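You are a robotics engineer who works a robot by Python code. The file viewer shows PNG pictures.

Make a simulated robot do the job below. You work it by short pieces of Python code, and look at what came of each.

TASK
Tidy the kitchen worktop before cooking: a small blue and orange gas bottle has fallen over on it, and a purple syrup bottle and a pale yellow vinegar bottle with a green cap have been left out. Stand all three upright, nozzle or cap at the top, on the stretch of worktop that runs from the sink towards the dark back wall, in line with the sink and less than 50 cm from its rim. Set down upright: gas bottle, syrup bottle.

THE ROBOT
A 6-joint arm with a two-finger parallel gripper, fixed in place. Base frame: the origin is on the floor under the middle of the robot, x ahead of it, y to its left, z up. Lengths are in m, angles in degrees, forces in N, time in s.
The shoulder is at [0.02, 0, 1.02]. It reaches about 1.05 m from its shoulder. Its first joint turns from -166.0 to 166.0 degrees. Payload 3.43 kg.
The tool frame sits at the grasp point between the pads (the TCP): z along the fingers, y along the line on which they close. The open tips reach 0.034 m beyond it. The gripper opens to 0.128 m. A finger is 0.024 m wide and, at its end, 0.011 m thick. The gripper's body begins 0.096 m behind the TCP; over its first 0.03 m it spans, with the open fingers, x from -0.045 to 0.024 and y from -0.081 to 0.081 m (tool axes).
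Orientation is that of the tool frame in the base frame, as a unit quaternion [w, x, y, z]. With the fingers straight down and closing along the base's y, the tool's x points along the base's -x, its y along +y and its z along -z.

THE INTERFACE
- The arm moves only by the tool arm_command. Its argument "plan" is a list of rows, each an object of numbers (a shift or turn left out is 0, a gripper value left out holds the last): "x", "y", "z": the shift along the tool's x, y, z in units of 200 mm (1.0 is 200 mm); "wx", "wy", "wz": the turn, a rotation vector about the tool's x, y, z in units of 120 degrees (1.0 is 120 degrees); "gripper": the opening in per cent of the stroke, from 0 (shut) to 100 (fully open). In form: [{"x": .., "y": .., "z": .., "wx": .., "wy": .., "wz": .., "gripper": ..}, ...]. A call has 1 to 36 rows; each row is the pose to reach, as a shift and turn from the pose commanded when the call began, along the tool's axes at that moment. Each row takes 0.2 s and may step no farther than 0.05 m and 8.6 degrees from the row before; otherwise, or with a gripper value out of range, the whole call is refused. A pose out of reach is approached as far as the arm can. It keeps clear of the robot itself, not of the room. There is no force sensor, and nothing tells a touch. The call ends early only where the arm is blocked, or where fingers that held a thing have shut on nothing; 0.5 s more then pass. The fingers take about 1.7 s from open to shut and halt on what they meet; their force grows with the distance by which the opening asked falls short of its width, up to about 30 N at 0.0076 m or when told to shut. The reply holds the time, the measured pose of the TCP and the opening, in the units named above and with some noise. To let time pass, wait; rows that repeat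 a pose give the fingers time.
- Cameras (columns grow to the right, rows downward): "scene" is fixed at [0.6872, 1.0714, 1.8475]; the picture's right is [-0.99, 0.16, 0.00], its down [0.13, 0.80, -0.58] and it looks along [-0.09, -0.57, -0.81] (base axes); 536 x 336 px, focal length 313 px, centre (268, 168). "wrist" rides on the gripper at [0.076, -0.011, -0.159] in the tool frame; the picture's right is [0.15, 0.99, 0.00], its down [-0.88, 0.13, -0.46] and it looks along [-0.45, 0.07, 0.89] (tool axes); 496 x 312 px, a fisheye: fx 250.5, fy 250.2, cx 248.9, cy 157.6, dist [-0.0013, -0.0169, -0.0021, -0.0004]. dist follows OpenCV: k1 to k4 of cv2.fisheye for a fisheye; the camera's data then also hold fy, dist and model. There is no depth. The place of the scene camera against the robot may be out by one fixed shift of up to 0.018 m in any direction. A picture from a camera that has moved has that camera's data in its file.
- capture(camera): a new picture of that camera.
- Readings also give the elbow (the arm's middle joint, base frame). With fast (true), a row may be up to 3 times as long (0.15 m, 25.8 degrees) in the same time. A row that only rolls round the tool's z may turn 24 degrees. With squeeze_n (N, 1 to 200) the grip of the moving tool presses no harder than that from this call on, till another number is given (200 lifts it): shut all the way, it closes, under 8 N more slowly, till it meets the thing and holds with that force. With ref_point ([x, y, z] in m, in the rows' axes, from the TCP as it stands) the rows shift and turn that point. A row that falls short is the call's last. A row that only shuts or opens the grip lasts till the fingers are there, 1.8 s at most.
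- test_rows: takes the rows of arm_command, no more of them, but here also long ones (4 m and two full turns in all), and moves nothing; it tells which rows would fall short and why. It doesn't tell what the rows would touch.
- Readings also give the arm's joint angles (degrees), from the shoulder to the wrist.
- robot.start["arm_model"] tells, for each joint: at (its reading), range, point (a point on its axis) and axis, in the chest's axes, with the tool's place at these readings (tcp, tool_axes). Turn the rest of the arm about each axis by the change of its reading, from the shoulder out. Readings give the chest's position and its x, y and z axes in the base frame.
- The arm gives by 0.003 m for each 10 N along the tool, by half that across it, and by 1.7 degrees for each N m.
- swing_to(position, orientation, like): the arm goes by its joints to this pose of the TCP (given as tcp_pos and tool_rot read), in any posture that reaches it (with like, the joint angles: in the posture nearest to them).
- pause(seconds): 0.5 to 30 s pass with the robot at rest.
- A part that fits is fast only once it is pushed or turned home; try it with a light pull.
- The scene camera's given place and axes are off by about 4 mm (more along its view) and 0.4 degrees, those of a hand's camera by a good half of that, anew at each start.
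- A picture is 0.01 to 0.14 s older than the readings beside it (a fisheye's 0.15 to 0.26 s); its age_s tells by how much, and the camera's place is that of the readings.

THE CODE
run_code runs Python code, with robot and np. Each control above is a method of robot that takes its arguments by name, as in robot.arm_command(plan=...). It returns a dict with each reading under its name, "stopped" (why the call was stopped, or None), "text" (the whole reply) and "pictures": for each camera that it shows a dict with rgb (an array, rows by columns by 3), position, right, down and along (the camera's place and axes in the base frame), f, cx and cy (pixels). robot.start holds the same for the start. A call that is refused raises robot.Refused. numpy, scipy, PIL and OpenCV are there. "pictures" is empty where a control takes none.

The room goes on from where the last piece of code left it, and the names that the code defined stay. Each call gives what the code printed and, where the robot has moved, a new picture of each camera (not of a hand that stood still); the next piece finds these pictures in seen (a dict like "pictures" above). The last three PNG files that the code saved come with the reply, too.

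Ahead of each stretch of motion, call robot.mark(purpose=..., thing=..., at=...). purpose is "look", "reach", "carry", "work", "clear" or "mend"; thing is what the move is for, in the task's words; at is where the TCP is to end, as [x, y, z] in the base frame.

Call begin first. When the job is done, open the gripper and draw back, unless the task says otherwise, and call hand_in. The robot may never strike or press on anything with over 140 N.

Request:
begin()

```text
The code runs in /workdir/runs/start0.
t: 0.0
tcp_pos: [0.356, 0.2965, 1.187]
tool_rot: [0.0, 0.0, 1.0, 0.001]
grip_width: 0.1279
joint angles: [-41.5, 0.6, 0.0, 92.0, 0.0, 87.3, 41.5]
elbow: [0.0553, 0.0302, 1.4185]
chest position: [-0.0014, 0.0002, 1.0187]
chest axes: [[1.0, -0.0002, -0.0002], [0.0002, 1.0, 0.0], [0.0002, 0.0, 1.0]]
at 0 s; pictures: scene, wrist
```

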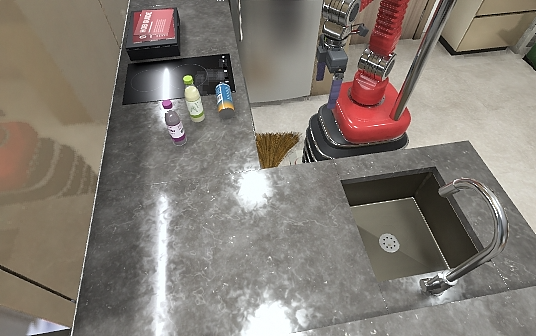

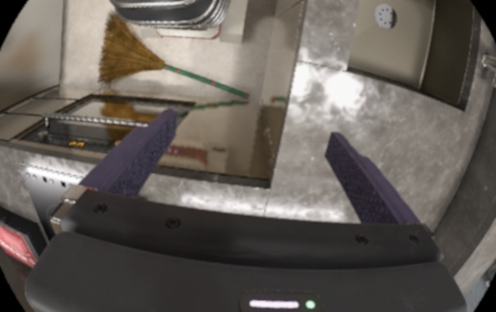

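```python
import numpy as np, cv2
from PIL import Image
s=robot.start
for k,v in s.items():
    if k!='pictures': print(k, v)
for c,p in s['pictures'].items():
    print(c,{k:v for k,v in p.items() if k!='rgb'})
sc=s['pictures']['scene']['rgb']
Image.fromarray(sc).resize((536*3,336*3),Image.BICUBIC).save('a.png')
Image.fromarray(sc[50:170,130:270]).resize((140*8,120*8),Image.BICUBIC).save('b.png')
Image.fromarray(s['pictures']['wrist']['rgb']).resize((496*3,312*3),Image.BICUBIC).save('c.png')
print([x for x in dir(robot) if not x.startswith('_')])
```

```text
stopped None
text t: 0.0
tcp_pos: [0.356, 0.2965, 1.187]
tool_rot: [0.0, 0.0, 1.0, 0.001]
grip_width: 0.1279
joint angles: [-41.5, 0.6, 0.0, 92.0, 0.0, 87.3, 41.5]
elbow: [0.0553, 0.0302, 1.4185]
chest position: [-0.0014, 0.0002, 1.0187]
chest axes: [[1.0, -0.0002, -0.0002], [0.0002, 1.0, 0.0], [0.0002, 0.0, 1.0]]
t 0.0
tcp_pos [0.356, 0.2965, 1.187]
tool_rot [0.0, 0.0, 1.0, 0.001]
grip_width 0.1279
joint angles [-41.5, 0.6, 0.0, 92.0, 0.0, 87.3, 41.5]
elbow [0.0553, 0.0302, 1.4185]
chest position [-0.0014, 0.0002, 1.0187]
chest axes [[1.0, -0.0002, -0.0002], [0.0002, 1.0, 0.0], [0.0002, 0.0, 1.0]]
arm_model {'at': [-41.52, 0.64, 0.0, 92.04, 0.03, 87.29, 41.53], 'range': [[-164.0, 164.0], [-84.0, 118.0], [0.0, 0.0], [2.0, 147.0], [-164.0, 164.0], [-115.0, 115.0], [-172.0, 172.0]], 'point': [[0.0198, 0.0, -0.1735], [0.0198, 0.0, 0.0015], [0.0208, 0.0008, 0.121], [0.053, 0.0294, 0.3994], [0.1505, 0.1158, 0.4334], [0.3548, 0.2966, 0.4207], [0.3548, 0.2967, 0.3507]], 'axis': [[0.0002, 0.0, -1.0], [-0.6629, 0.7487, -0.0001], [0.0, 0.0, 0.0], [-0.6629, 0.7487, -0.0001], [0.7479, 0.6622, -0.0465], [-0.6629, 0.7487, 0.0004], [0.0003, 0.0008, -1.0]], 'slides': [False, False, False, False, False, False, False], 'tcp': [0.3549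, 0.2968, 0.1697], 'tool_axes': [[-1.0, 0.0001, -0.0003], [0.0001, 1.0, 0.0008], [0.0003, 0.0008, -1.0]]}
scene {'position': array([0.6872, 1.0714, 1.8475]), 'right': array([-0.9865,  0.1637,  0.    ]), 'down': array([ 0.1334,  0.8037, -0.5799]), 'along': array([-0.0949, -0.5721, -0.8147]), 'f': 312.7, 'cx': 268.0, 'cy': 168.0, 'age_s': 0.107}
wrist {'position': array([0.2783, 0.2862, 1.3471]), 'right': array([-1.453e-01,  9.894e-01,  2.000e-04]), 'down': array([0.8815, 0.1293, 0.4541]), 'along': array([ 0.4493,  0.0661, -0.8909]), 'f': 250.5, 'cx': 248.9, 'cy': 157.6, 'fy': 250.2, 'dist': array([-0.0013, -0.0169, -0.0021, -0.0004]), 'model': 'fisheye', 'age_s': 0.226}
['Refused', 'start']
at 0 s; pictures: a.png, b.png, c.png
```

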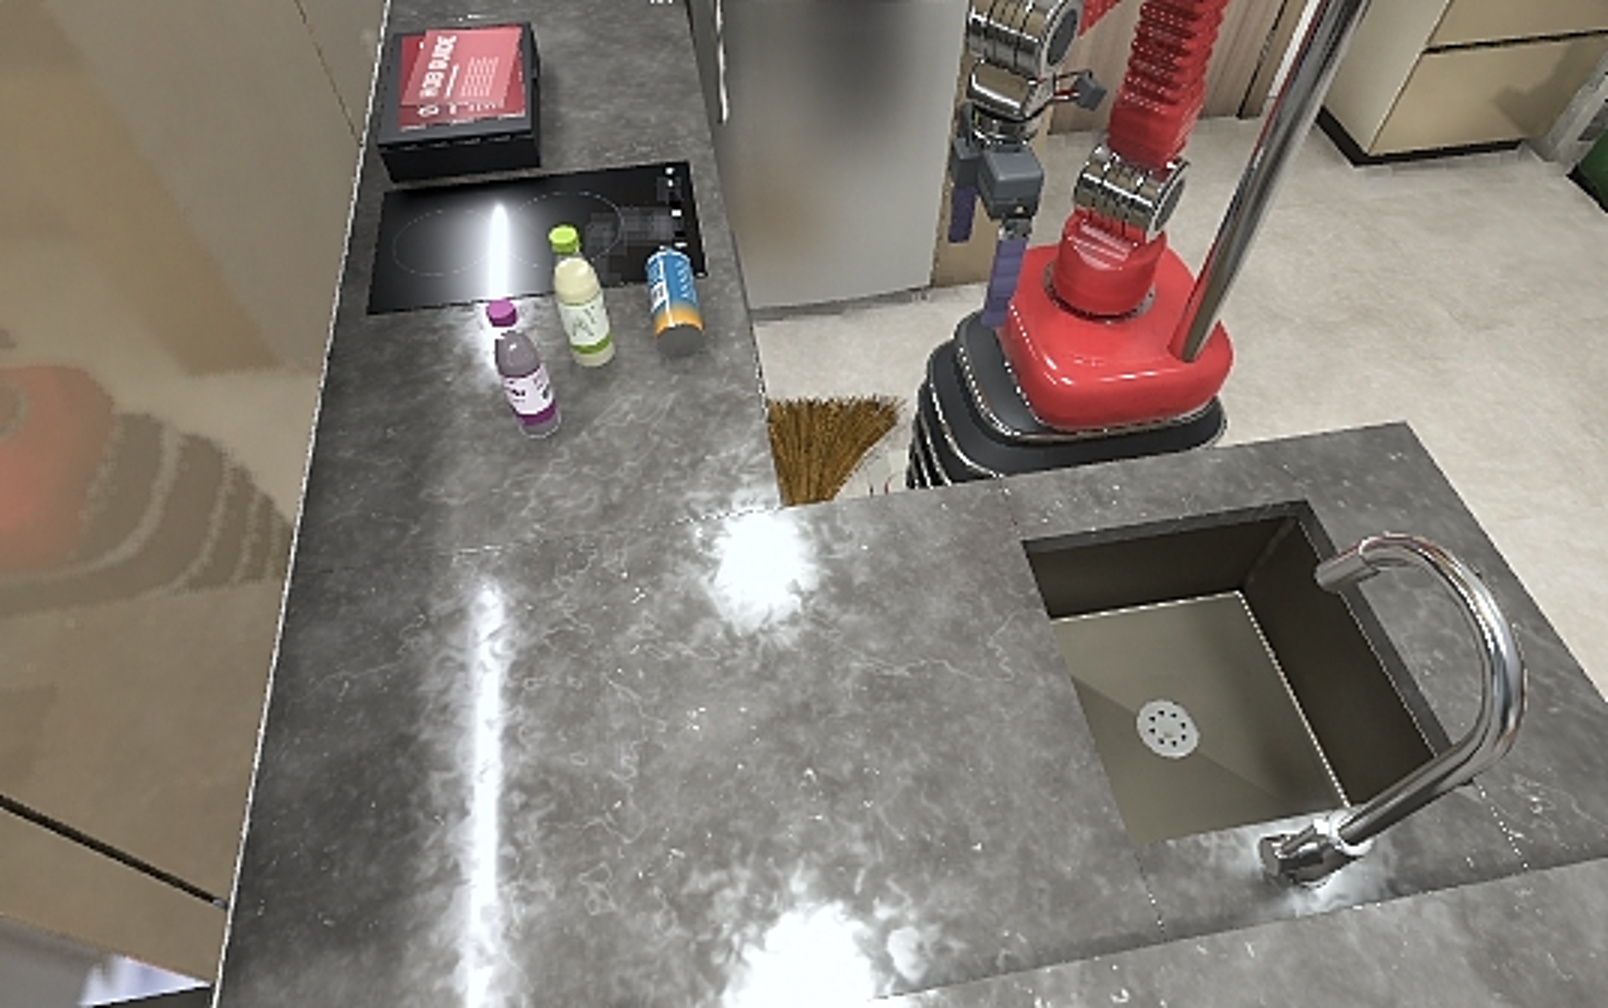

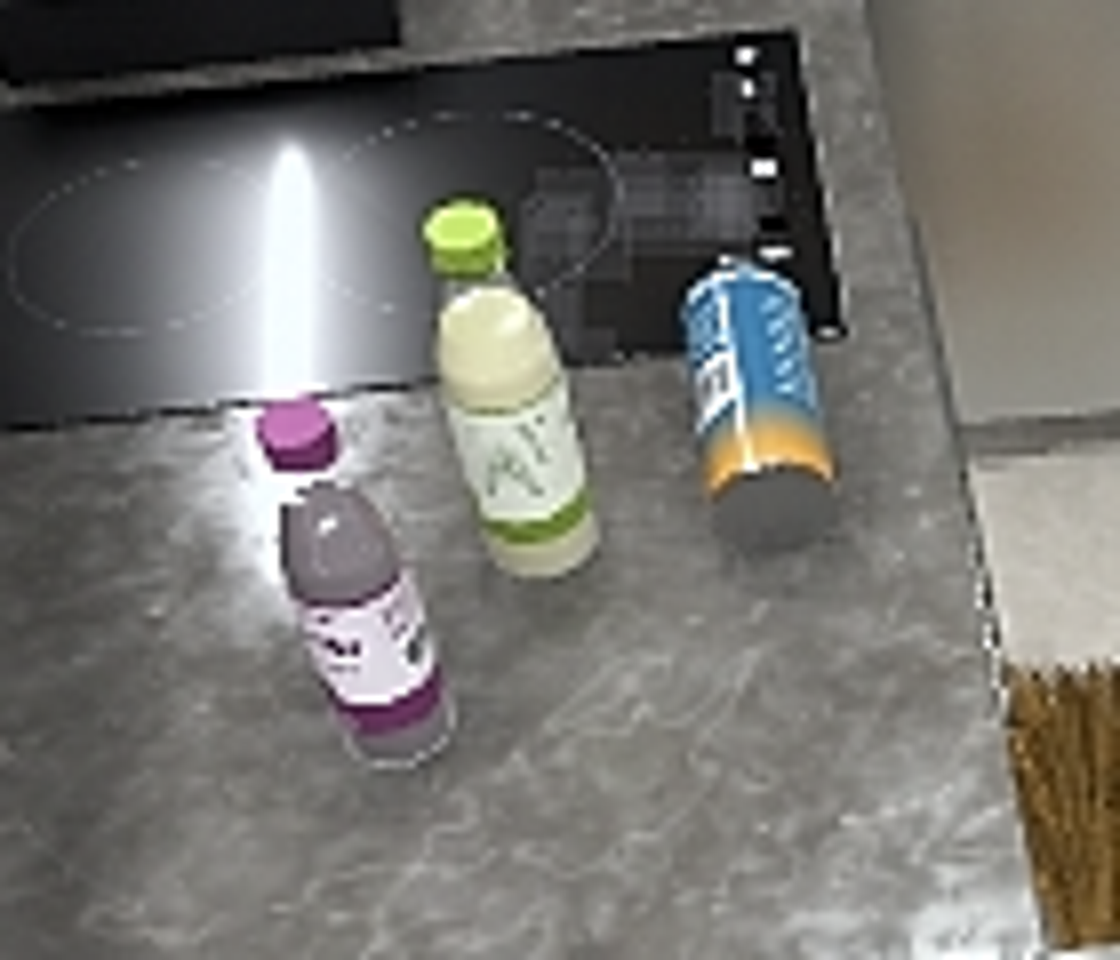

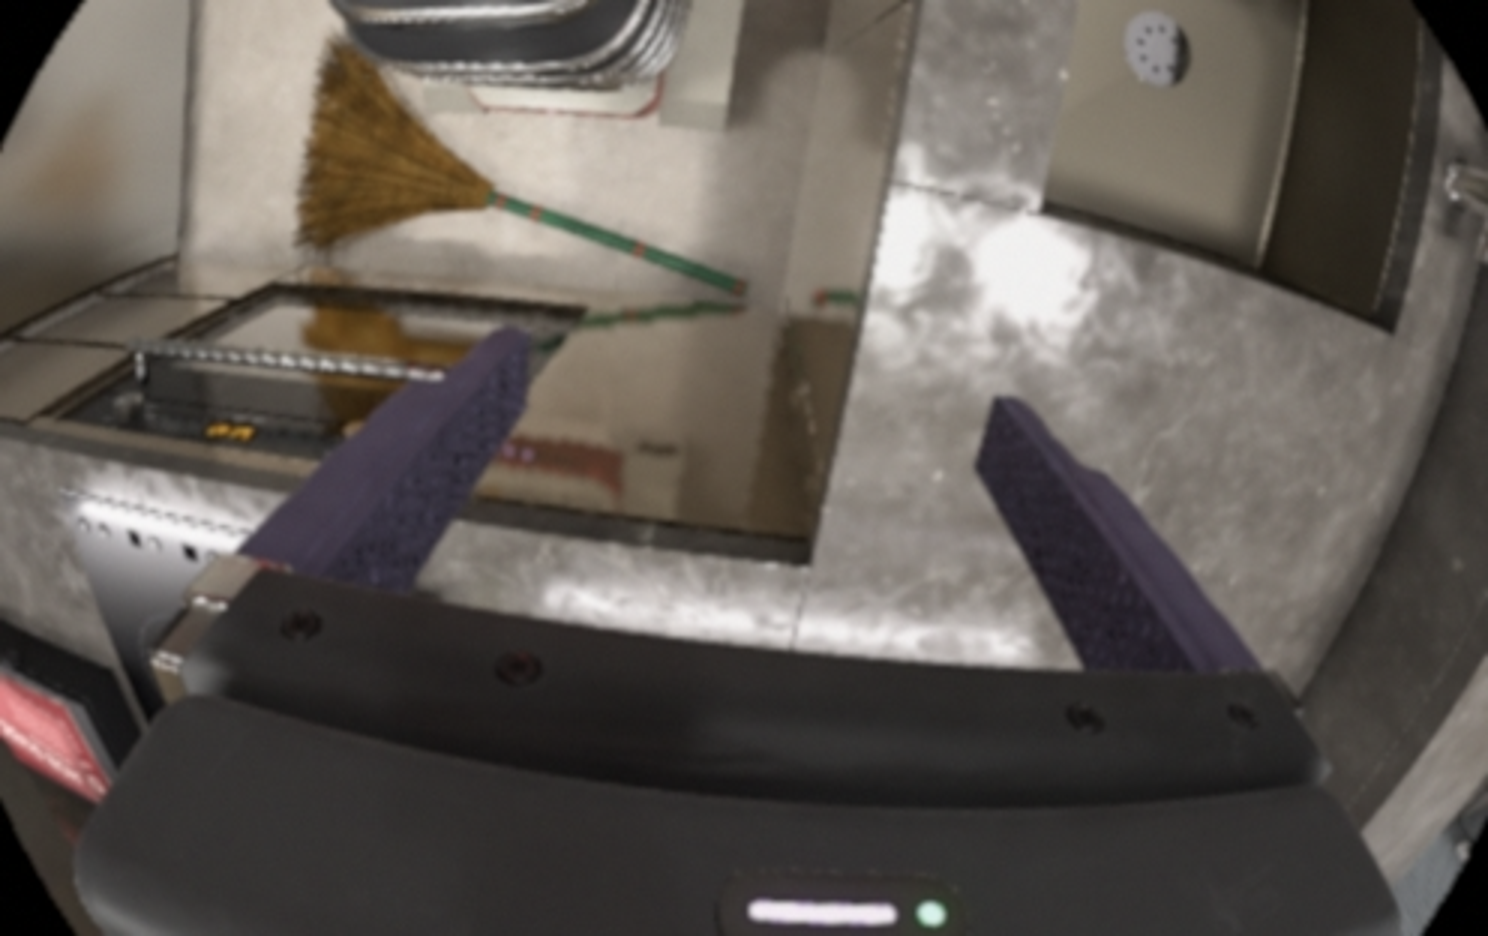

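```python
from scipy.spatial.transform import Rotation as Rot, Slerp
def ray(p,u,v):
    if p.get('model')=='fisheye':
        K=np.array([[p['f'],0,p['cx']],[0,p['fy'],p['cy']],[0,0,1.]])
        x=(u-p['cx'])/p['f']; y=(v-p['cy'])/p['fy']; td=np.hypot(x,y); k=p['dist']; t=td
        for _ in range(30): t=td/(1+k[0]*t**2+k[1]*t**4+k[2]*t**6+k[3]*t**8)
        d=np.array([x/td*np.sin(t),y/td*np.sin(t),np.cos(t)])
    else:
        d=np.array([(u-p['cx'])/p['f'],(v-p['cy'])/p['f'],1.])
    d=d[0]*np.array(p['right'])+d[1]*np.array(p['down'])+d[2]*np.array(p['along'])
    return np.array(p['position']),d/np.linalg.norm(d)
def proj(p,X):
    X=np.atleast_2d(X)-np.array(p['position'])
    x=X@np.array(p['right']);y=X@np.array(p['down']);z=X@np.array(p['along'])
    if p.get('model')=='fisheye':
        r=np.hypot(x,y);t=np.arctan2(r,z);k=p['dist'];td=t*(1+k[0]*t**2+k[1]*t**4+k[2]*t**6+k[3]*t**8)
        return np.c_[p['cx']+p['f']*td*x/r,p['cy']+p['fy']*td*y/r]
    return np.c_[p['cx']+p['f']*x/z,p['cy']+p['f']*y/z]
def onz(p,u,v,z):
    o,d=ray(p,u,v); return o+d*(z-o[2])/d[2]
def tri(rs):
    A=np.zeros((3,3));b=np.zeros(3)
    for o,d in rs:
        M=np.eye(3)-np.outer(d,d);A+=M;b+=M@o
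    X=np.linalg.solve(A,b)
    return X,[np.linalg.norm(np.cross(X-o,d)) for o,d in rs]
np.set_printoptions(precision=4,suppress=True)
S0=s['pictures']['scene'];W0=s['pictures']['wrist']
for n,a,b in [('corner',(781,507),(810,565)),('sink1',(1022,541),(1040,211)),('sink2',(1131,846),(1395,335)),('drain',(1167,729),(1157,47)),('seam',(1003,478),(890,183))]:
    print(n,tri([ray(S0,a[0]/3,a[1]/3),ray(W0,b[0]/3,b[1]/3)]))
# average several captures
ims=[robot.capture(camera='scene') for _ in range(8)]
print(ims[0]['text'])
avg=np.mean([i['pictures']['scene']['rgb'].astype(float) for i in ims],0)
print(np.std([i['pictures']['scene']['rgb'].astype(float) for i in ims],0).mean())
S0avg=avg.astype(np.uint8)
Image.fromarray(S0avg[65:155,150:250]).resize((100*12,90*12),Image.LANCZOS).save('b.png')
```

```text
corner (array([0.5999, 0.3812, 0.8607]), [np.float64(0.0034706110069923153), np.float64(0.0034706110069923743)])
sink1 (array([0.306 , 0.4838, 0.8642]), [np.float64(0.007073825490735084), np.float64(0.0070738254907350764)])
sink2 (array([0.3073, 0.8623, 0.8727]), [np.float64(0.009007851800254965), np.float64(0.00900785180025497)])
drain (array([0.1133, 0.6712, 0.6364]), [np.float64(0.008724652600366251), np.float64(0.008724652600366336)])
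seam (array([0.3055, 0.3817, 0.8621]), [np.float64(0.002039866299124504), np.float64(0.002039866299124363)])
taken
0.6849550313956148
at 0 s; pictures: b.png
```

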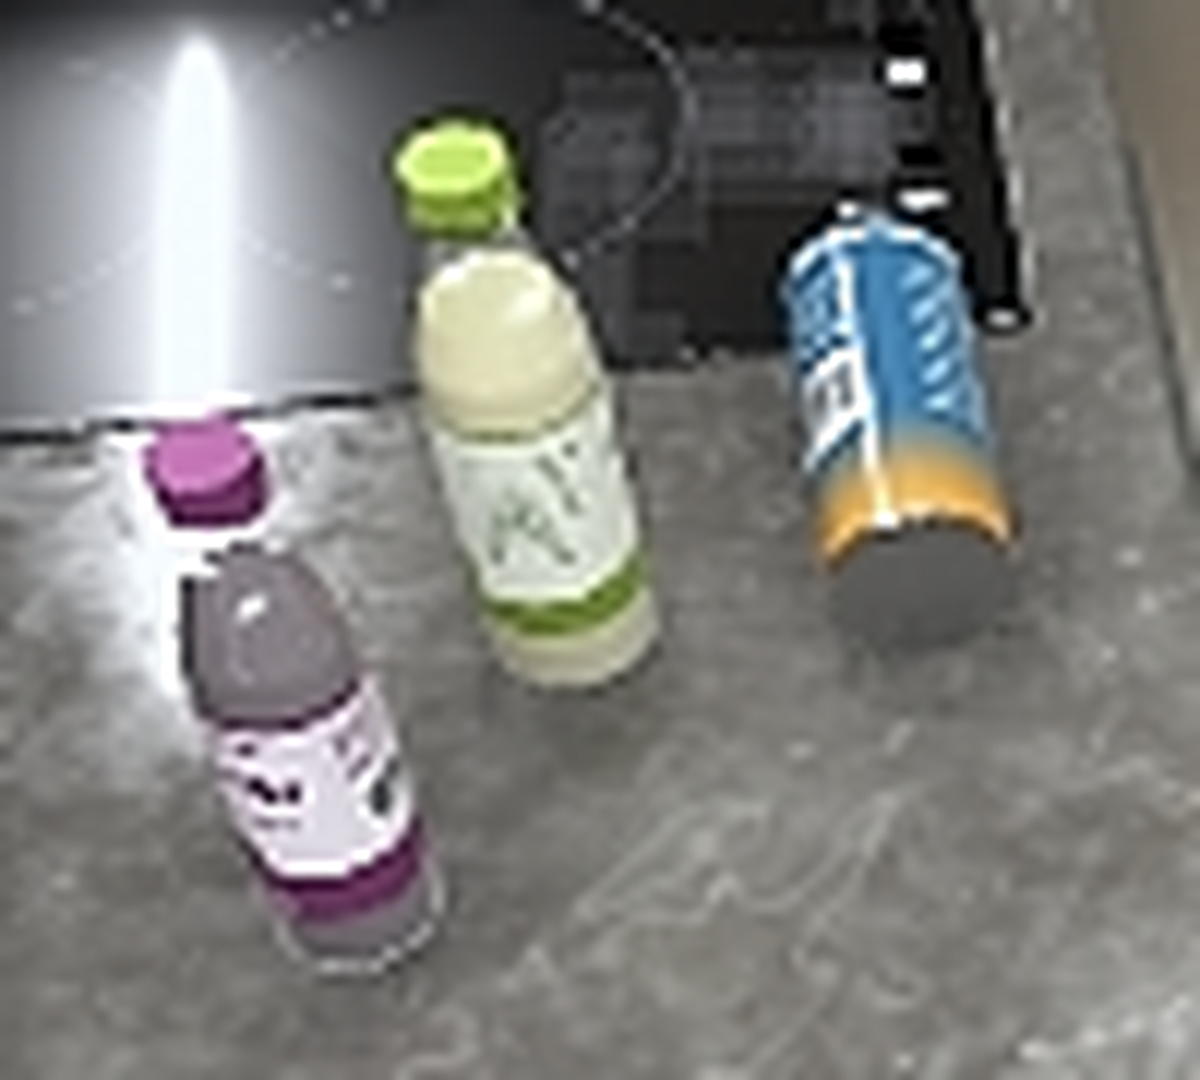

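```python
H=0.865
def ortho(p,z,x0=-0.3,x1=1.4,y0=-0.7,y1=1.4,res=0.002,img=None):
    xs=np.arange(x1,x0,-res);ys=np.arange(y0,y1,res)
    XX,YY=np.meshgrid(xs,ys)
    uv=proj(p,np.c_[XX.ravel(),YY.ravel(),np.full(XX.size,z)]).reshape(*XX.shape,2).astype(np.float32)-0.5
    o=cv2.remap(p['rgb'] if img is None else img,uv[...,0],uv[...,1],cv2.INTER_CUBIC)
    for x in np.arange(np.ceil(x0*10)/10,x1,0.1):
        c=int((x1-x)/res);cv2.line(o,(c,0),(c,o.shape[0]),(0,255,255),1);cv2.putText(o,'%.1f'%x,(c+2,12),0,0.4,(255,255,0))
    for y in np.arange(np.ceil(y0*10)/10,y1,0.1):
        c=int((y-y0)/res);cv2.line(o,(0,c),(o.shape[1],c),(0,255,255),1);cv2.putText(o,'%.1f'%y,(2,c-2),0,0.4,(255,255,0))
    return o
Image.fromarray(np.hstack([ortho(S0,H),ortho(W0,H)])).save('a.png')
def c12(u,v): return 150+u/12,65+v/12
for n,base,cap in [('syrup',(360,900),(203,455)),('vin',(575,620),(455,160))]:
    b=onz(S0,*c12(*base),H)
    o,d=ray(S0,*c12(*cap))
    X,e=tri([(o,d),(b,np.array([0,0,1.]))])
    print(n,b,X,e)
print('gas bottom',onz(S0,*c12(918,585),H+0.033),'top', onz(S0,*c12(872,290),H+0.033))
print(onz(S0,*c12(820,560),H+0.033),onz(S0,*c12(1015,540),H+0.033))
```

```text
syrup [0.9072 0.1825 0.865 ] [0.9073 0.1825 1.0689] [np.float64(9.534472025133859e-05), np.float64(9.534472025134874e-05)]
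vin [0.8296 0.0599 0.865 ] [0.83   0.06   1.0709] [np.float64(0.0003466811632765549), np.float64(0.00034668116327657433)]
gas bottom [0.7043 0.0964 0.898 ] top [ 0.7078 -0.0627  0.898 ]
[0.7377 0.0782 0.898 ] [0.6681 0.0796 0.898 ]
at 0 s; pictures: a.png
```

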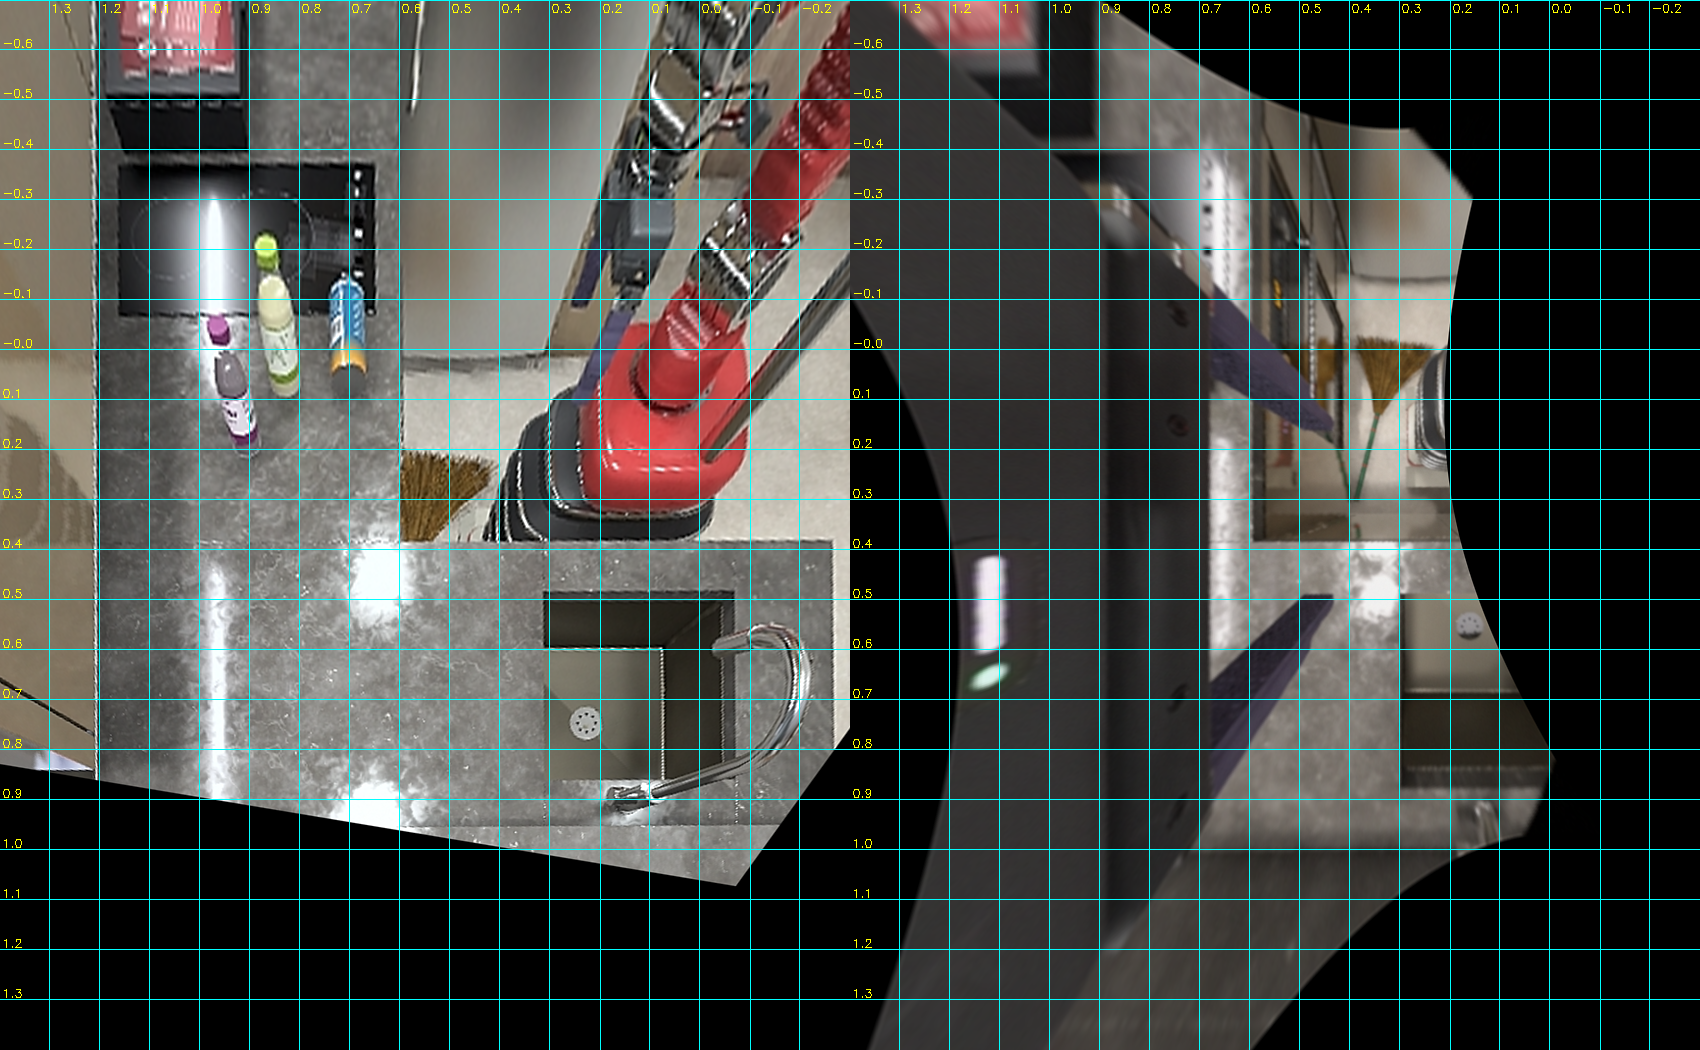

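```python
AM=s['arm_model'];CH=np.array([0,0,1.0185])
q0=np.array(AM['at']);PT=np.array(AM['point']);AX=np.array(AM['axis']);RNG=np.array(AM['range'])
def fk(q,full=False):
    R=np.eye(3);t=np.zeros(3);pts=[]
    for i in range(7):
        pts.append(R@PT[i]+t+CH)
        if i==2: continue
        Ri=Rot.from_rotvec(AX[i]/np.linalg.norm(AX[i])*np.radians(q[i]-q0[i])).as_matrix()
        t=t+R@(PT[i]-Ri@PT[i]);R=R@Ri
    p=R@np.array(AM['tcp'])+t+CH;Rt=R@np.array(AM['tool_axes']).T
    return (p,Rt,pts) if full else (p,Rt)
from scipy.optimize import least_squares
IDX=[0,1,3,4,5,6]
def ik(p,R,qi):
    def f(x):
        q=np.zeros(7);q[IDX]=x;pp,RR=fk(q)
        return np.r_[(pp-p)*3,Rot.from_matrix(RR@R.T).as_rotvec(),1e-6*(x-np.array(qi)[IDX])]
    r=least_squares(f,np.array(qi)[IDX]);q=np.zeros(7);q[IDX]=r.x
    return q,np.linalg.norm(r.fun[:6])
def q2R(q): return Rot.from_quat([q[1],q[2],q[3],q[0]]).as_matrix()
def Rside(psi,beta):
    a,b=np.radians([psi,beta]);z=np.array([np.cos(b)*np.cos(a),np.cos(b)*np.sin(a),-np.sin(b)]);y=np.array([-np.sin(a),np.cos(a),0])
    return np.c_[np.cross(y,z),y,z]
def rows_from(poses,p0,R0):
    rows=[]
    for p,R,g in poses:
        d=R0.T@(p-p0)/0.2;w=np.degrees(Rot.from_matrix(R0.T@R).as_rotvec())/120
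        r=dict(x=d[0],y=d[1],z=d[2],wx=w[0],wy=w[1],wz=w[2]);r={k:float(v) for k,v in r.items()}
        if g is not None:r['gripper']=float(g)
        rows.append(r)
    return rows
def bez(P,t):
    P=np.array(P,float)
    while len(P)>1:P=P[:-1]*(1-t)+P[1:]*t
    return P[0]
def sm(t,a=0,b=1):
    t=np.clip((t-a)/(b-a),0,1);return t*t*(3-2*t)
def check(poses,p0,R0,q,verbose=True):
    pp,RR=p0,R0
    for p,R,g in poses:
        q,e=ik(p,R,q)
        if verbose:print(p,'step %.3f %.1f'%(np.linalg.norm(p-pp),np.degrees(Rot.from_matrix(RR.T@R).magnitude())),np.round(q[IDX]),'err %.4f'%e,'wrist',fk(q,1)[2][5].round(2),None if g is None else round(g))
        pp,RR=p,R
    return q
cmd=dict(p=np.array(s['tcp_pos']),R=q2R(s['tool_rot']),q=np.array(s['joint angles']))
def go(poses,**kw):
    r=robot.arm_command(plan=rows_from(poses,cmd['p'],cmd['R']),**kw)
    cmd.update(p=poses[-1][0].copy(),R=poses[-1][1].copy(),q=np.array(r['joint angles']))
    print(r['text']);print('stopped',r['stopped'],'err',np.array(r['tcp_pos'])-cmd['p'],np.degrees(Rot.from_matrix(q2R(r['tool_rot'])@cmd['R'].T).as_rotvec()))
    return r
Rg=Rside(-90,120);print(Rg)
pg=np.array([0.705,0.01,0.906]);pre=pg-Rg[:,2]*0.11
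N=20
poses=[]
for i in range(1,N+1):
    t=sm(i/N)
    poses.append((bez([cmd['p'],[0.55,0.1,1.17],pre-Rg[:,2]*0.1,pre],t),Rside(-90*t,90+30*t),100-18*t))
q=check(poses,cmd['p'],cmd['R'],cmd['q'])
print(robot.test_rows(plan=rows_from(poses,cmd['p'],cmd['R']))['text'])
print(ik(pg,Rg,q))
for p,psi in [((0.69,0.64,0.95),20),((0.907,0.183,0.97),-15),((0.575,0.64,0.97),22),((0.83,0.06,0.97),-20),((0.46,0.64,0.97),32)]:
    print(p,psi,ik(np.array(p),Rside(psi,30),[-30,40,0,70,-70,30,70]))
```

```text
[[-0.     1.    -0.   ]
 [ 0.866  0.     0.5  ]
 [ 0.5    0.    -0.866]]
[0.3602 0.2922 1.1866] step 0.006 0.7 [-41.   1.  92.   0.  87.  41.] err 0.0000 wrist [0.36 0.29 1.44] 100
[0.3722 0.28   1.1854] step 0.017 2.0 [-38.   1.  92.   1.  88.  41.] err 0.0000 wrist [0.38 0.28 1.44] 99
[0.3909 0.2608 1.1832] step 0.027 3.1 [-34.   2.  91.   1.  88.  40.] err 0.0000 wrist [0.4  0.26 1.43] 99
[0.4151 0.2355 1.1797] step 0.035 4.1 [-30.   4.  90.   2.  89.  39.] err 0.0000 wrist [0.43 0.23 1.43] 98
[0.4436 0.2054 1.1745] step 0.042 5.0 [-24.   6.  88.   3.  90.  38.] err 0.0000 wrist [0.46 0.2  1.42] 97
[0.4751 0.1718 1.1675] step 0.047 5.7 [-19.  10.  85.   4.  91.  38.] err 0.0000 wrist [0.5  0.16 1.42] 96
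[0.5081 0.1362 1.1585] step 0.049 6.2 [-13.  14.  81.   5.  92.  38.] err 0.0000 wrist [0.54 0.12 1.41] 95
[0.5413 0.1002 1.1475] step 0.050 6.7 [-8. 18. 76.  7. 94. 39.] err 0.0000 wrist [0.58 0.08 1.39] 94
[0.5734 0.0654 1.1346] step 0.049 6.9 [-3. 23. 71.  8. 95. 41.] err 0.0000 wrist [0.62 0.03 1.38] 92
[0.6033 0.0333 1.1202] step 0.046 7.1 [ 1. 29. 65. 10. 97. 44.] err 0.0000 wrist [ 0.65 -0.01  1.36] 91
[0.6298 0.0054 1.1047] step 0.042 7.1 [ 5. 34. 60. 13. 98. 48.] err 0.0000 wrist [ 0.68 -0.05  1.34] 90
[ 0.6524 -0.0174  1.0884] step 0.036 6.9 [ 7. 38. 55. 15. 99. 52.] err 0.0000 wrist [ 0.7  -0.09  1.33] 88
[ 0.6707 -0.0344  1.072 ] step 0.030 6.7 [10. 42. 51. 18. 99. 56.] err 0.0000 wrist [ 0.71 -0.12  1.31] 87
[ 0.6845 -0.0456  1.0561] step 0.024 6.2 [11. 45. 49. 20. 98. 60.] err 0.0000 wrist [ 0.72 -0.14  1.29] 86
[ 0.6941 -0.0514  1.0413] step 0.019 5.7 [13. 46. 50. 23. 96. 63.] err 0.0000 wrist [ 0.72 -0.16  1.27] 85
[ 0.7001 -0.0529  1.0281] step 0.015 5.0 [13. 46. 52. 25. 93. 66.] err 0.0000 wrist [ 0.72 -0.16  1.25] 84
[ 0.7033 -0.0515  1.017 ] step 0.012 4.1 [14. 46. 55. 26. 90. 68.] err 0.0000 wrist [ 0.71 -0.17  1.24] 83
[ 0.7046 -0.0486  1.0085] step 0.009 3.1 [14. 45. 57. 28. 87. 70.] err 0.0000 wrist [ 0.71 -0.17  1.23] 83
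[ 0.705  -0.046   1.0031] step 0.006 2.0 [14. 44. 59. 29. 85. 71.] err 0.0000 wrist [ 0.71 -0.17  1.22] 82
[ 0.705  -0.045   1.0013] step 0.002 0.7 [14. 44. 60. 29. 85. 71.] err 0.0000 wrist [ 0.71 -0.17  1.22] 82
every row is in reach
(array([ 9.5629, 46.5934,  0.    , 69.6156, 31.2086, 72.0756, 68.4377]), np.float64(2.321379991915385e-09))
(0.69, 0.64, 0.95) 20 (array([-50.5208,  55.9224,   0.    ,  59.2772, -72.9307,  27.3887,
        87.359 ]), np.float64(8.830394056987875e-07))
(0.907, 0.183, 0.97) -15 (array([-19.4589,  52.1008,   0.    ,  63.5668, -73.878 ,  30.6679,
        90.3697]), np.float64(4.171379853129042e-09))
(0.575, 0.64, 0.97) 22 (array([-57.659 ,  43.4599,   0.    ,  79.7219, -86.19  ,  30.3921,
       105.3331]), np.float64(1.1039458207839883e-08))
(0.83, 0.06, 0.97) -20 (array([-12.5025,  38.2055,   0.    ,  89.3387, -95.9315,  27.8951,
       114.3805]), np.float64(3.022464120355364e-08))
(0.46, 0.64, 0.97) 32 (array([ -64.0076,   33.7652,    0.    ,   97.2848, -102.8823,   28.0866,
        121.9017]), np.float64(1.8879699790396676e-08))
at 0 s; pictures: scene, wrist
```

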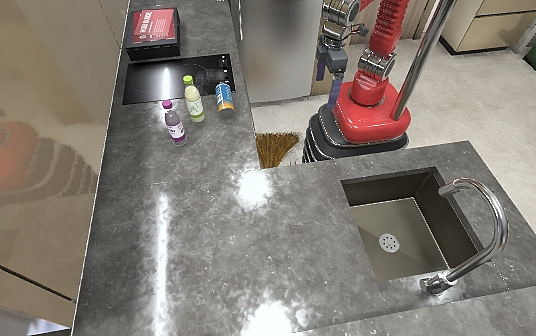

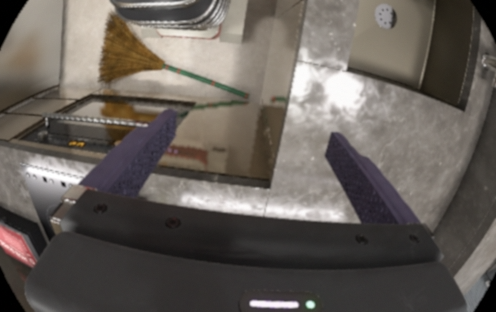

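```python
N=22;poses=[]
for i in range(1,N+1):
    t=sm(i/N)
    poses.append((bez([cmd['p'],[0.55,0.1,1.17],pre-Rg[:,2]*0.1,pre],t),Rside(-90*t,90+30*t),100))
robot.mark(purpose='reach',thing='gas bottle',at=pg.tolist())
r=go(poses)
```

```text
t: 5.3
tcp_pos: [0.7038, -0.0459, 1.0013]
tool_rot: [-0.183, 0.683, 0.683, 0.182]
grip_width: 0.1279
joint angles: [14.0, 43.8, 0.0, 60.2, 29.1, 84.7, 71.1]
elbow: [0.317, -0.0728, 1.2769]
joints allow a turn about the tool's z of: [100.0, -240.0]
chest position: [-0.0011, 0.0002, 1.0187]
chest axes: [[1.0, -0.0001, -0.0005], [0.0001, 1.0, 0.0], [0.0005, 0.0, 1.0]]
stopped None err [-0.0012 -0.0009  0.    ] [-0.0797  0.0783  0.021 ]
at 5 s; pictures: scene, wrist
```

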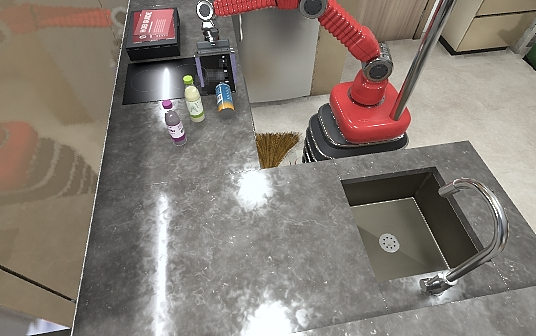

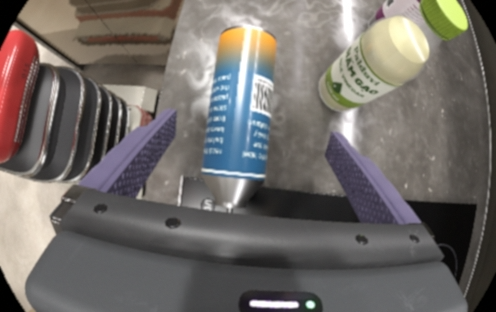

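```python
def cap(c,n=5):
    ims=[robot.capture(camera=c)['pictures'][c] for _ in range(n)]
    p=dict(ims[-1]);p['rgb']=np.mean([i['rgb'].astype(float) for i in ims],0).astype(np.uint8)
    for k in ['position','right','down','along']:p[k]=np.mean([i[k] for i in ims],0)
    return p
def crop(p,x0,y0,x1,y1,k,name,curves=()):
    im=np.array(Image.fromarray(p['rgb'][y0:y1,x0:x1]).resize(((x1-x0)*k,(y1-y0)*k),Image.BICUBIC))
    for C in curves:
        uv=(proj(p,C)-[x0,y0])*k
        for u in uv:cv2.circle(im,(int(u[0]),int(u[1])),1,(255,0,0),-1)
    Image.fromarray(im).save(name)
W1=cap('wrist');S1=cap('scene')
print({k:v for k,v in W1.items() if k!='rgb'})
crop(W1,150,0,496,240,4,'a.png');crop(S1,150,20,260,160,8,'b.png')
Image.fromarray(np.hstack([ortho(S0,H,0.5,1.25,-0.3,0.4,0.001),ortho(W1,H,0.5,1.25,-0.3,0.4,0.001)])).save('c.png')
```

```text
{'position': array([ 0.6918, -0.0571,  1.178 ]), 'right': array([0.9894, 0.1266, 0.0711]), 'down': array([ 0.1301, -0.9904, -0.0457]), 'along': array([ 0.0645,  0.0545, -0.9964]), 'f': 250.5, 'cx': 248.9, 'cy': 157.6, 'fy': 250.2, 'dist': array([-0.0013, -0.0169, -0.0021, -0.0004]), 'model': 'fisheye', 'age_s': 0.254}
at 5 s; pictures: a.png, b.png, c.png
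```

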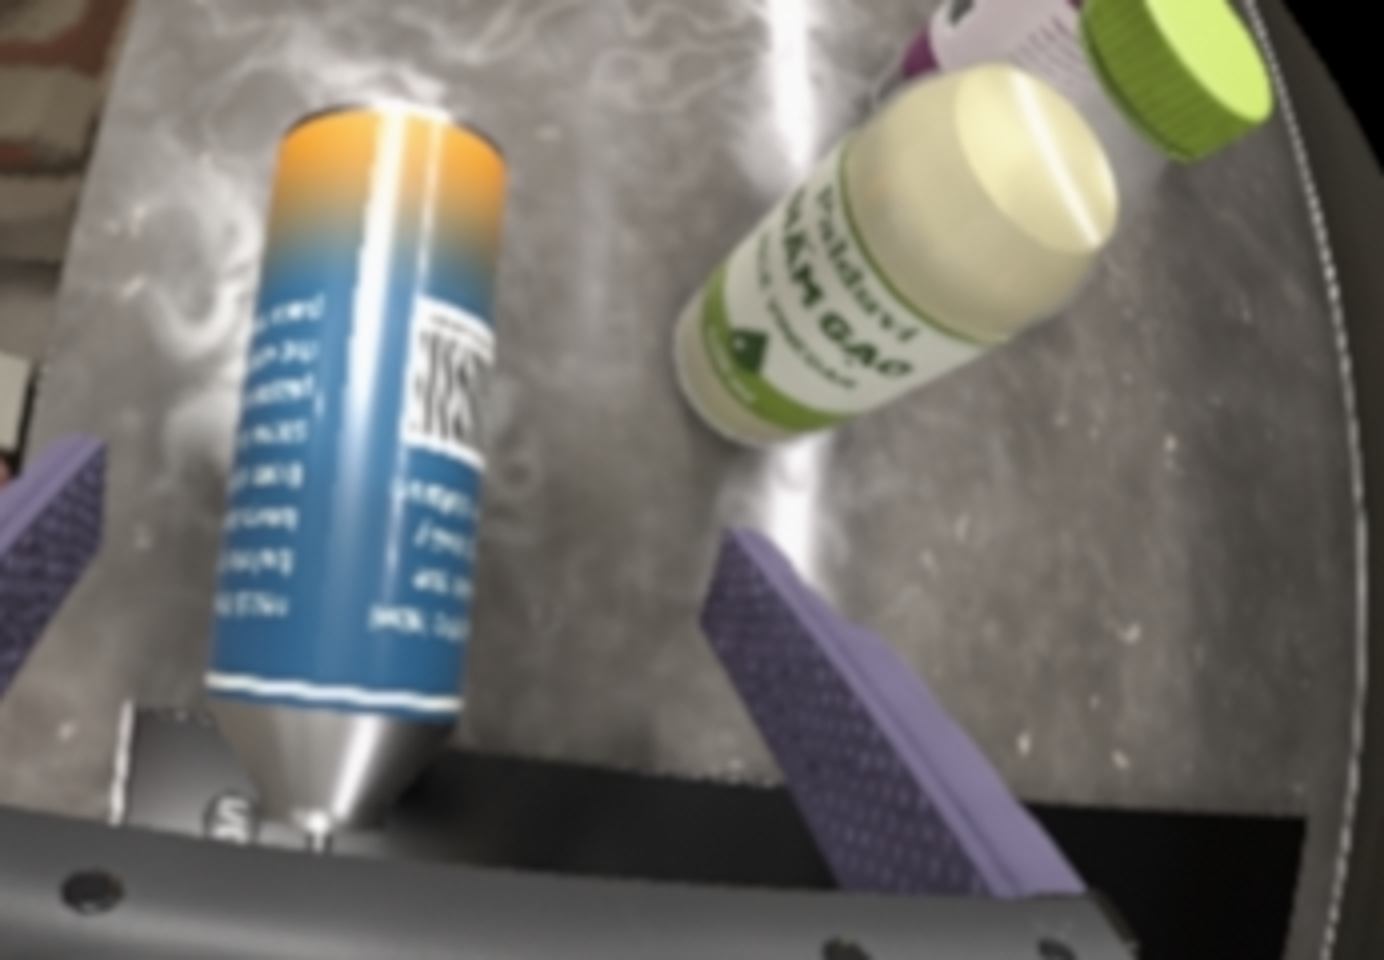

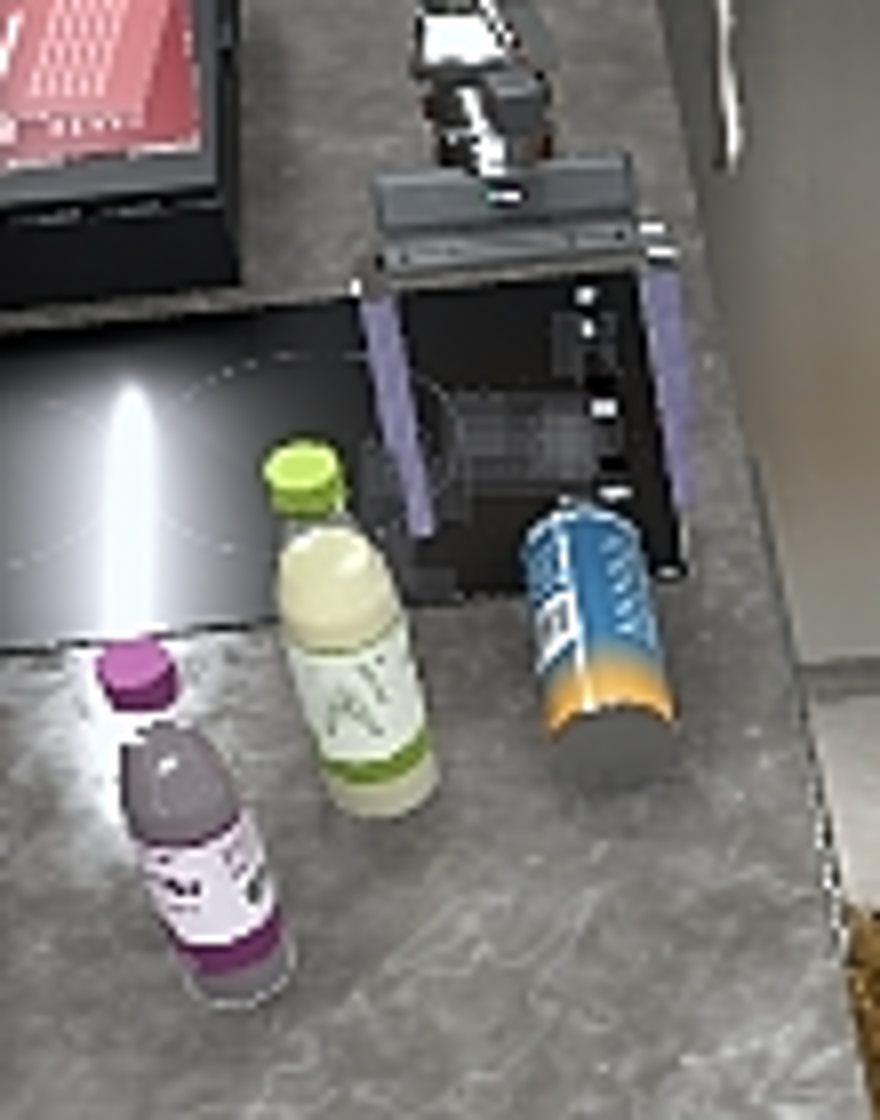

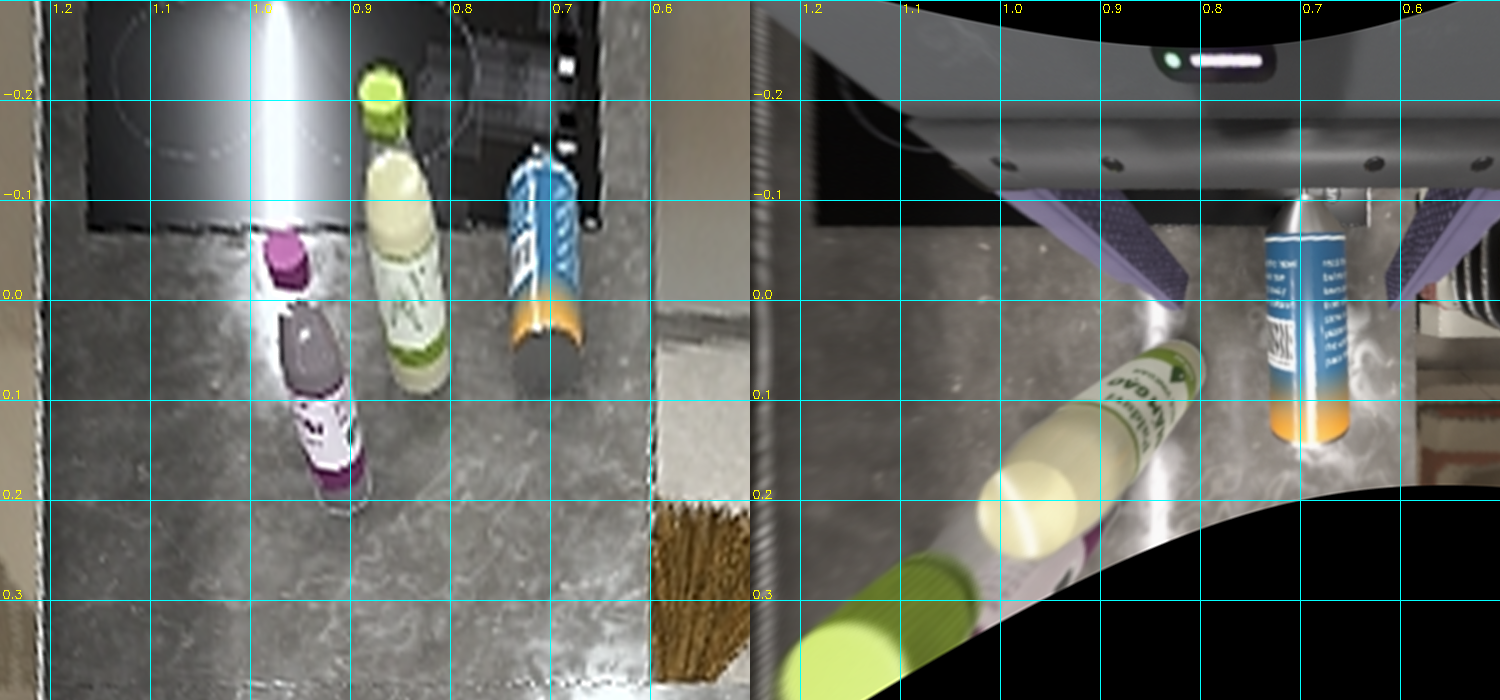

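```python
def tips(p,R,w):
    out=[]
    for sg in(-1,1):
        for x in(-.012,.012):
            for y in(w/2,w/2+.011):out.append(p+R@np.array([x,sg*y,.034]))
    return np.array(out)
T0=tips(np.array(s['tcp_pos']),q2R(s['tool_rot']),.128);T1=tips(np.array(r['tcp_pos']),q2R(r['tool_rot']),.128)
S0a=dict(S0,rgb=S0avg)
def tiles(items,name,h=12,k=12,cols=5):
    T=[]
    for p,(u,v),pts in items:
        M=np.array([[k,0,-(u-h)*k+(k-1)/2],[0,k,-(v-h)*k+(k-1)/2]],float)
        im=cv2.warpAffine(p['rgb'],M,(2*h*k,2*h*k),flags=cv2.INTER_CUBIC)
        cv2.drawMarker(im,(h*k,h*k),(0,255,0),cv2.MARKER_CROSS,12,1)
        if pts is not None:
            for a in (proj(p,pts)-[u-h,v-h])*k:cv2.circle(im,(int(a[0]),int(a[1])),2,(255,0,0),-1)
        cv2.putText(im,'%.1f,%.1f'%(u,v),(2,14),0,0.5,(255,255,0));im[:,-1]=255;im[-1]=255
        T.append(im)
    while len(T)%cols:T.append(T[0]*0)
    Image.fromarray(np.vstack([np.hstack(T[i:i+cols]) for i in range(0,len(T),cols)])).save(name)
tiles([(S0a,(319.5,79.5),T0),(S0a,(331,107),T0),(S1,(202.8,86.5),T1),(S1,(235.7,83),T1),(W1,(174,116),T1),(W1,(332,143),T1),
(W1,(182.8,175.8),None),(W1,(476.2,205),None),(S0a,(235.5,91.8),None),(S0a,(122.3,104.7),None),
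(S0a,(260.3,169),None),(W0,(270,188.3),None),(S0a,(340.7,180.3),None),(W0,(346.7,70.3),None),(S0a,(377,282),None),(W0,(465,111.7),None),(S0a,(229.7,53.7),None),(W0,(22,164),None),(S0a,(389,243),None),(W0,(385.7,15.7),None)],'a.png')
```

```text
at 5 s; pictures: a.png
```

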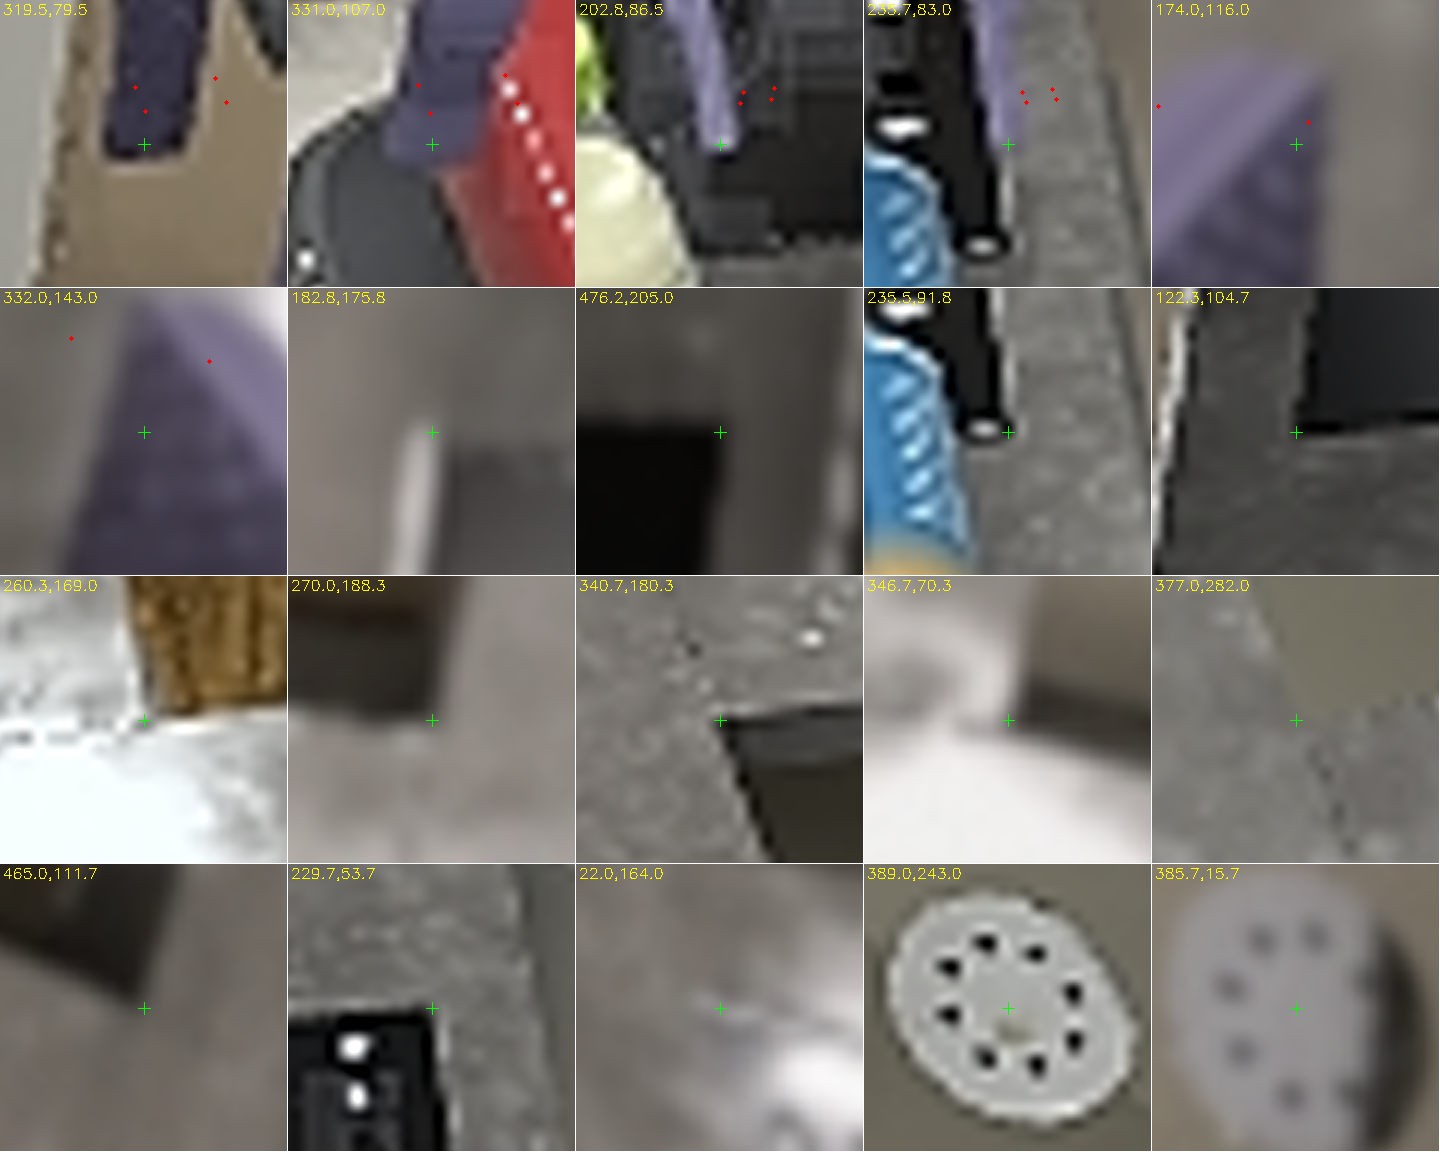

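```python
def adj(p,x):
    B=np.c_[p['right'],p['down'],p['along']];B2=B@Rot.from_rotvec(np.radians(x[3:6])).as_matrix()
    return dict(p,position=p['position']+B@x[:3],right=B2[:,0],down=B2[:,1],along=B2[:,2])
P0,R0=np.array(s['tcp_pos']),q2R(s['tool_rot']);P1,R1=np.array(r['tcp_pos']),q2R(r['tool_rot'])
known=[('S',S0,P0+R0@[0,-.064,.034],(319.6,80.9),.7),('S',S0,P0+R0@[0,.075,.034],(331,108.7),.7),
('S',S0,P1+R1@[-.012,.0695,.034],(202.8,87.25),.7),('S',S0,P1+R1@[-.012,-.0695,.034],(235.5,83.6),.7),
('W',W1,P1+R1@[.012,-.064,.034],(176.8,109.7),2),('W',W1,P1+R1@[.012,.064,.034],(331.7,131.5),2),
('W',W1,P1+R1@[-.012,-.064,.034],(175.8,134.5),2),('W',W1,P1+R1@[-.012,.064,.034],(324.8,154.5),2)]
feats=[([('S',S0,(235.7,92.5)),('W',W1,(181.5,175.6))],0.002),([('S',S0,(122.2,105)),('W',W1,(476.6,204.2))],0.002),
([('S',S0,(261.2,169.3)),('W',W0,(269.7,188.6))],0),([('S',S0,(340.5,180.1)),('W',W0,(347,70.8))],0),([('S',S0,(378,282.3)),('W',W0,(464.4,111.3))],0),
([('S',S0,(389.3,242.7)),('W',W0,(386,16.4))],None),([('S',S0,(229.9,53.5)),('W',W0,(20.5,163.5))],0.002)]
def res(x):
    xs,xw,Hh=x[:6],x[6:12],x[12];o=[xs[:3]/.01,xs[3:]/.35,xw[:3]/[.002,.002,.003],xw[3:]/.22]
    for c,p,X,uv,sg in known:o.append((proj(adj(p,xs if c=='S' else xw),X)[0]-uv)/sg)
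    for i,(ob,dz) in enumerate(feats):
        X=x[13+3*i:16+3*i]
        for c,p,uv in ob:o.append((proj(adj(p,xs if c=='S' else xw),X)[0]-uv)/.7)
        if dz is not None:o.append([(X[2]-Hh-dz)/.001])
    return np.concatenate(o)
x0=np.r_[np.zeros(12),.88,np.concatenate([tri([ray(p,*uv) for c,p,uv in ob])[0] for ob,dz in feats])]
B=least_squares(res,x0,x_scale='jac');sd=np.sqrt(np.diag(np.linalg.inv(B.jac.T@B.jac)))
print(B.x[:13],sd[:13],B.x[13:].reshape(-1,3),B.fun.round(1),sep='\n')
XS,XW,H=B.x[:6],B.x[6:12],B.x[12]
print(adj(S0,XS)['position']-S0['position'])
```

```text
[ 0.0093 -0.0103  0.0032  0.3782  0.0608  0.2943 -0.0024  0.003   0.0028
 -0.0822 -0.112   0.1147  0.8835]
[0.0049 0.0048 0.0055 0.23   0.2147 0.1814 0.001  0.001  0.0017 0.186
 0.156  0.1716 0.0023]
[[ 0.633  -0.0757  0.8854]
 [ 1.1436 -0.0769  0.8855]
 [ 0.5872  0.3751  0.8834]
 [ 0.305   0.4765  0.8837]
 [ 0.3049  0.8491  0.8833]
 [ 0.1184  0.661   0.6599]
 [ 0.635  -0.3738  0.8856]]
[ 0.9 -1.   0.3  1.1  0.2  0.8 -1.2  1.5  0.9 -0.4 -0.5  0.5 -0.1  0.3
  0.1  0.3  0.4 -0.7 -0.4 -0.7  0.3  0.  -0.9 -0.3  0.3  1.1 -1.   0.7
  0.7 -0.6  0.2 -0.1 -0.1  0.  -0.   0.  -0.  -0.   0.  -0.2  0.1  0.
 -0.1  0.3  0.6 -0.4  0.   0.2  0.1 -0.3  0.4  0.2 -0.2 -0.3  0.   0.1
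 -0.2 -0.6  0.8 -0.4 -0.4  0.2]
[-0.0109 -0.0086  0.0034]
at 5 s; pictures: none, as the robot has not moved
```

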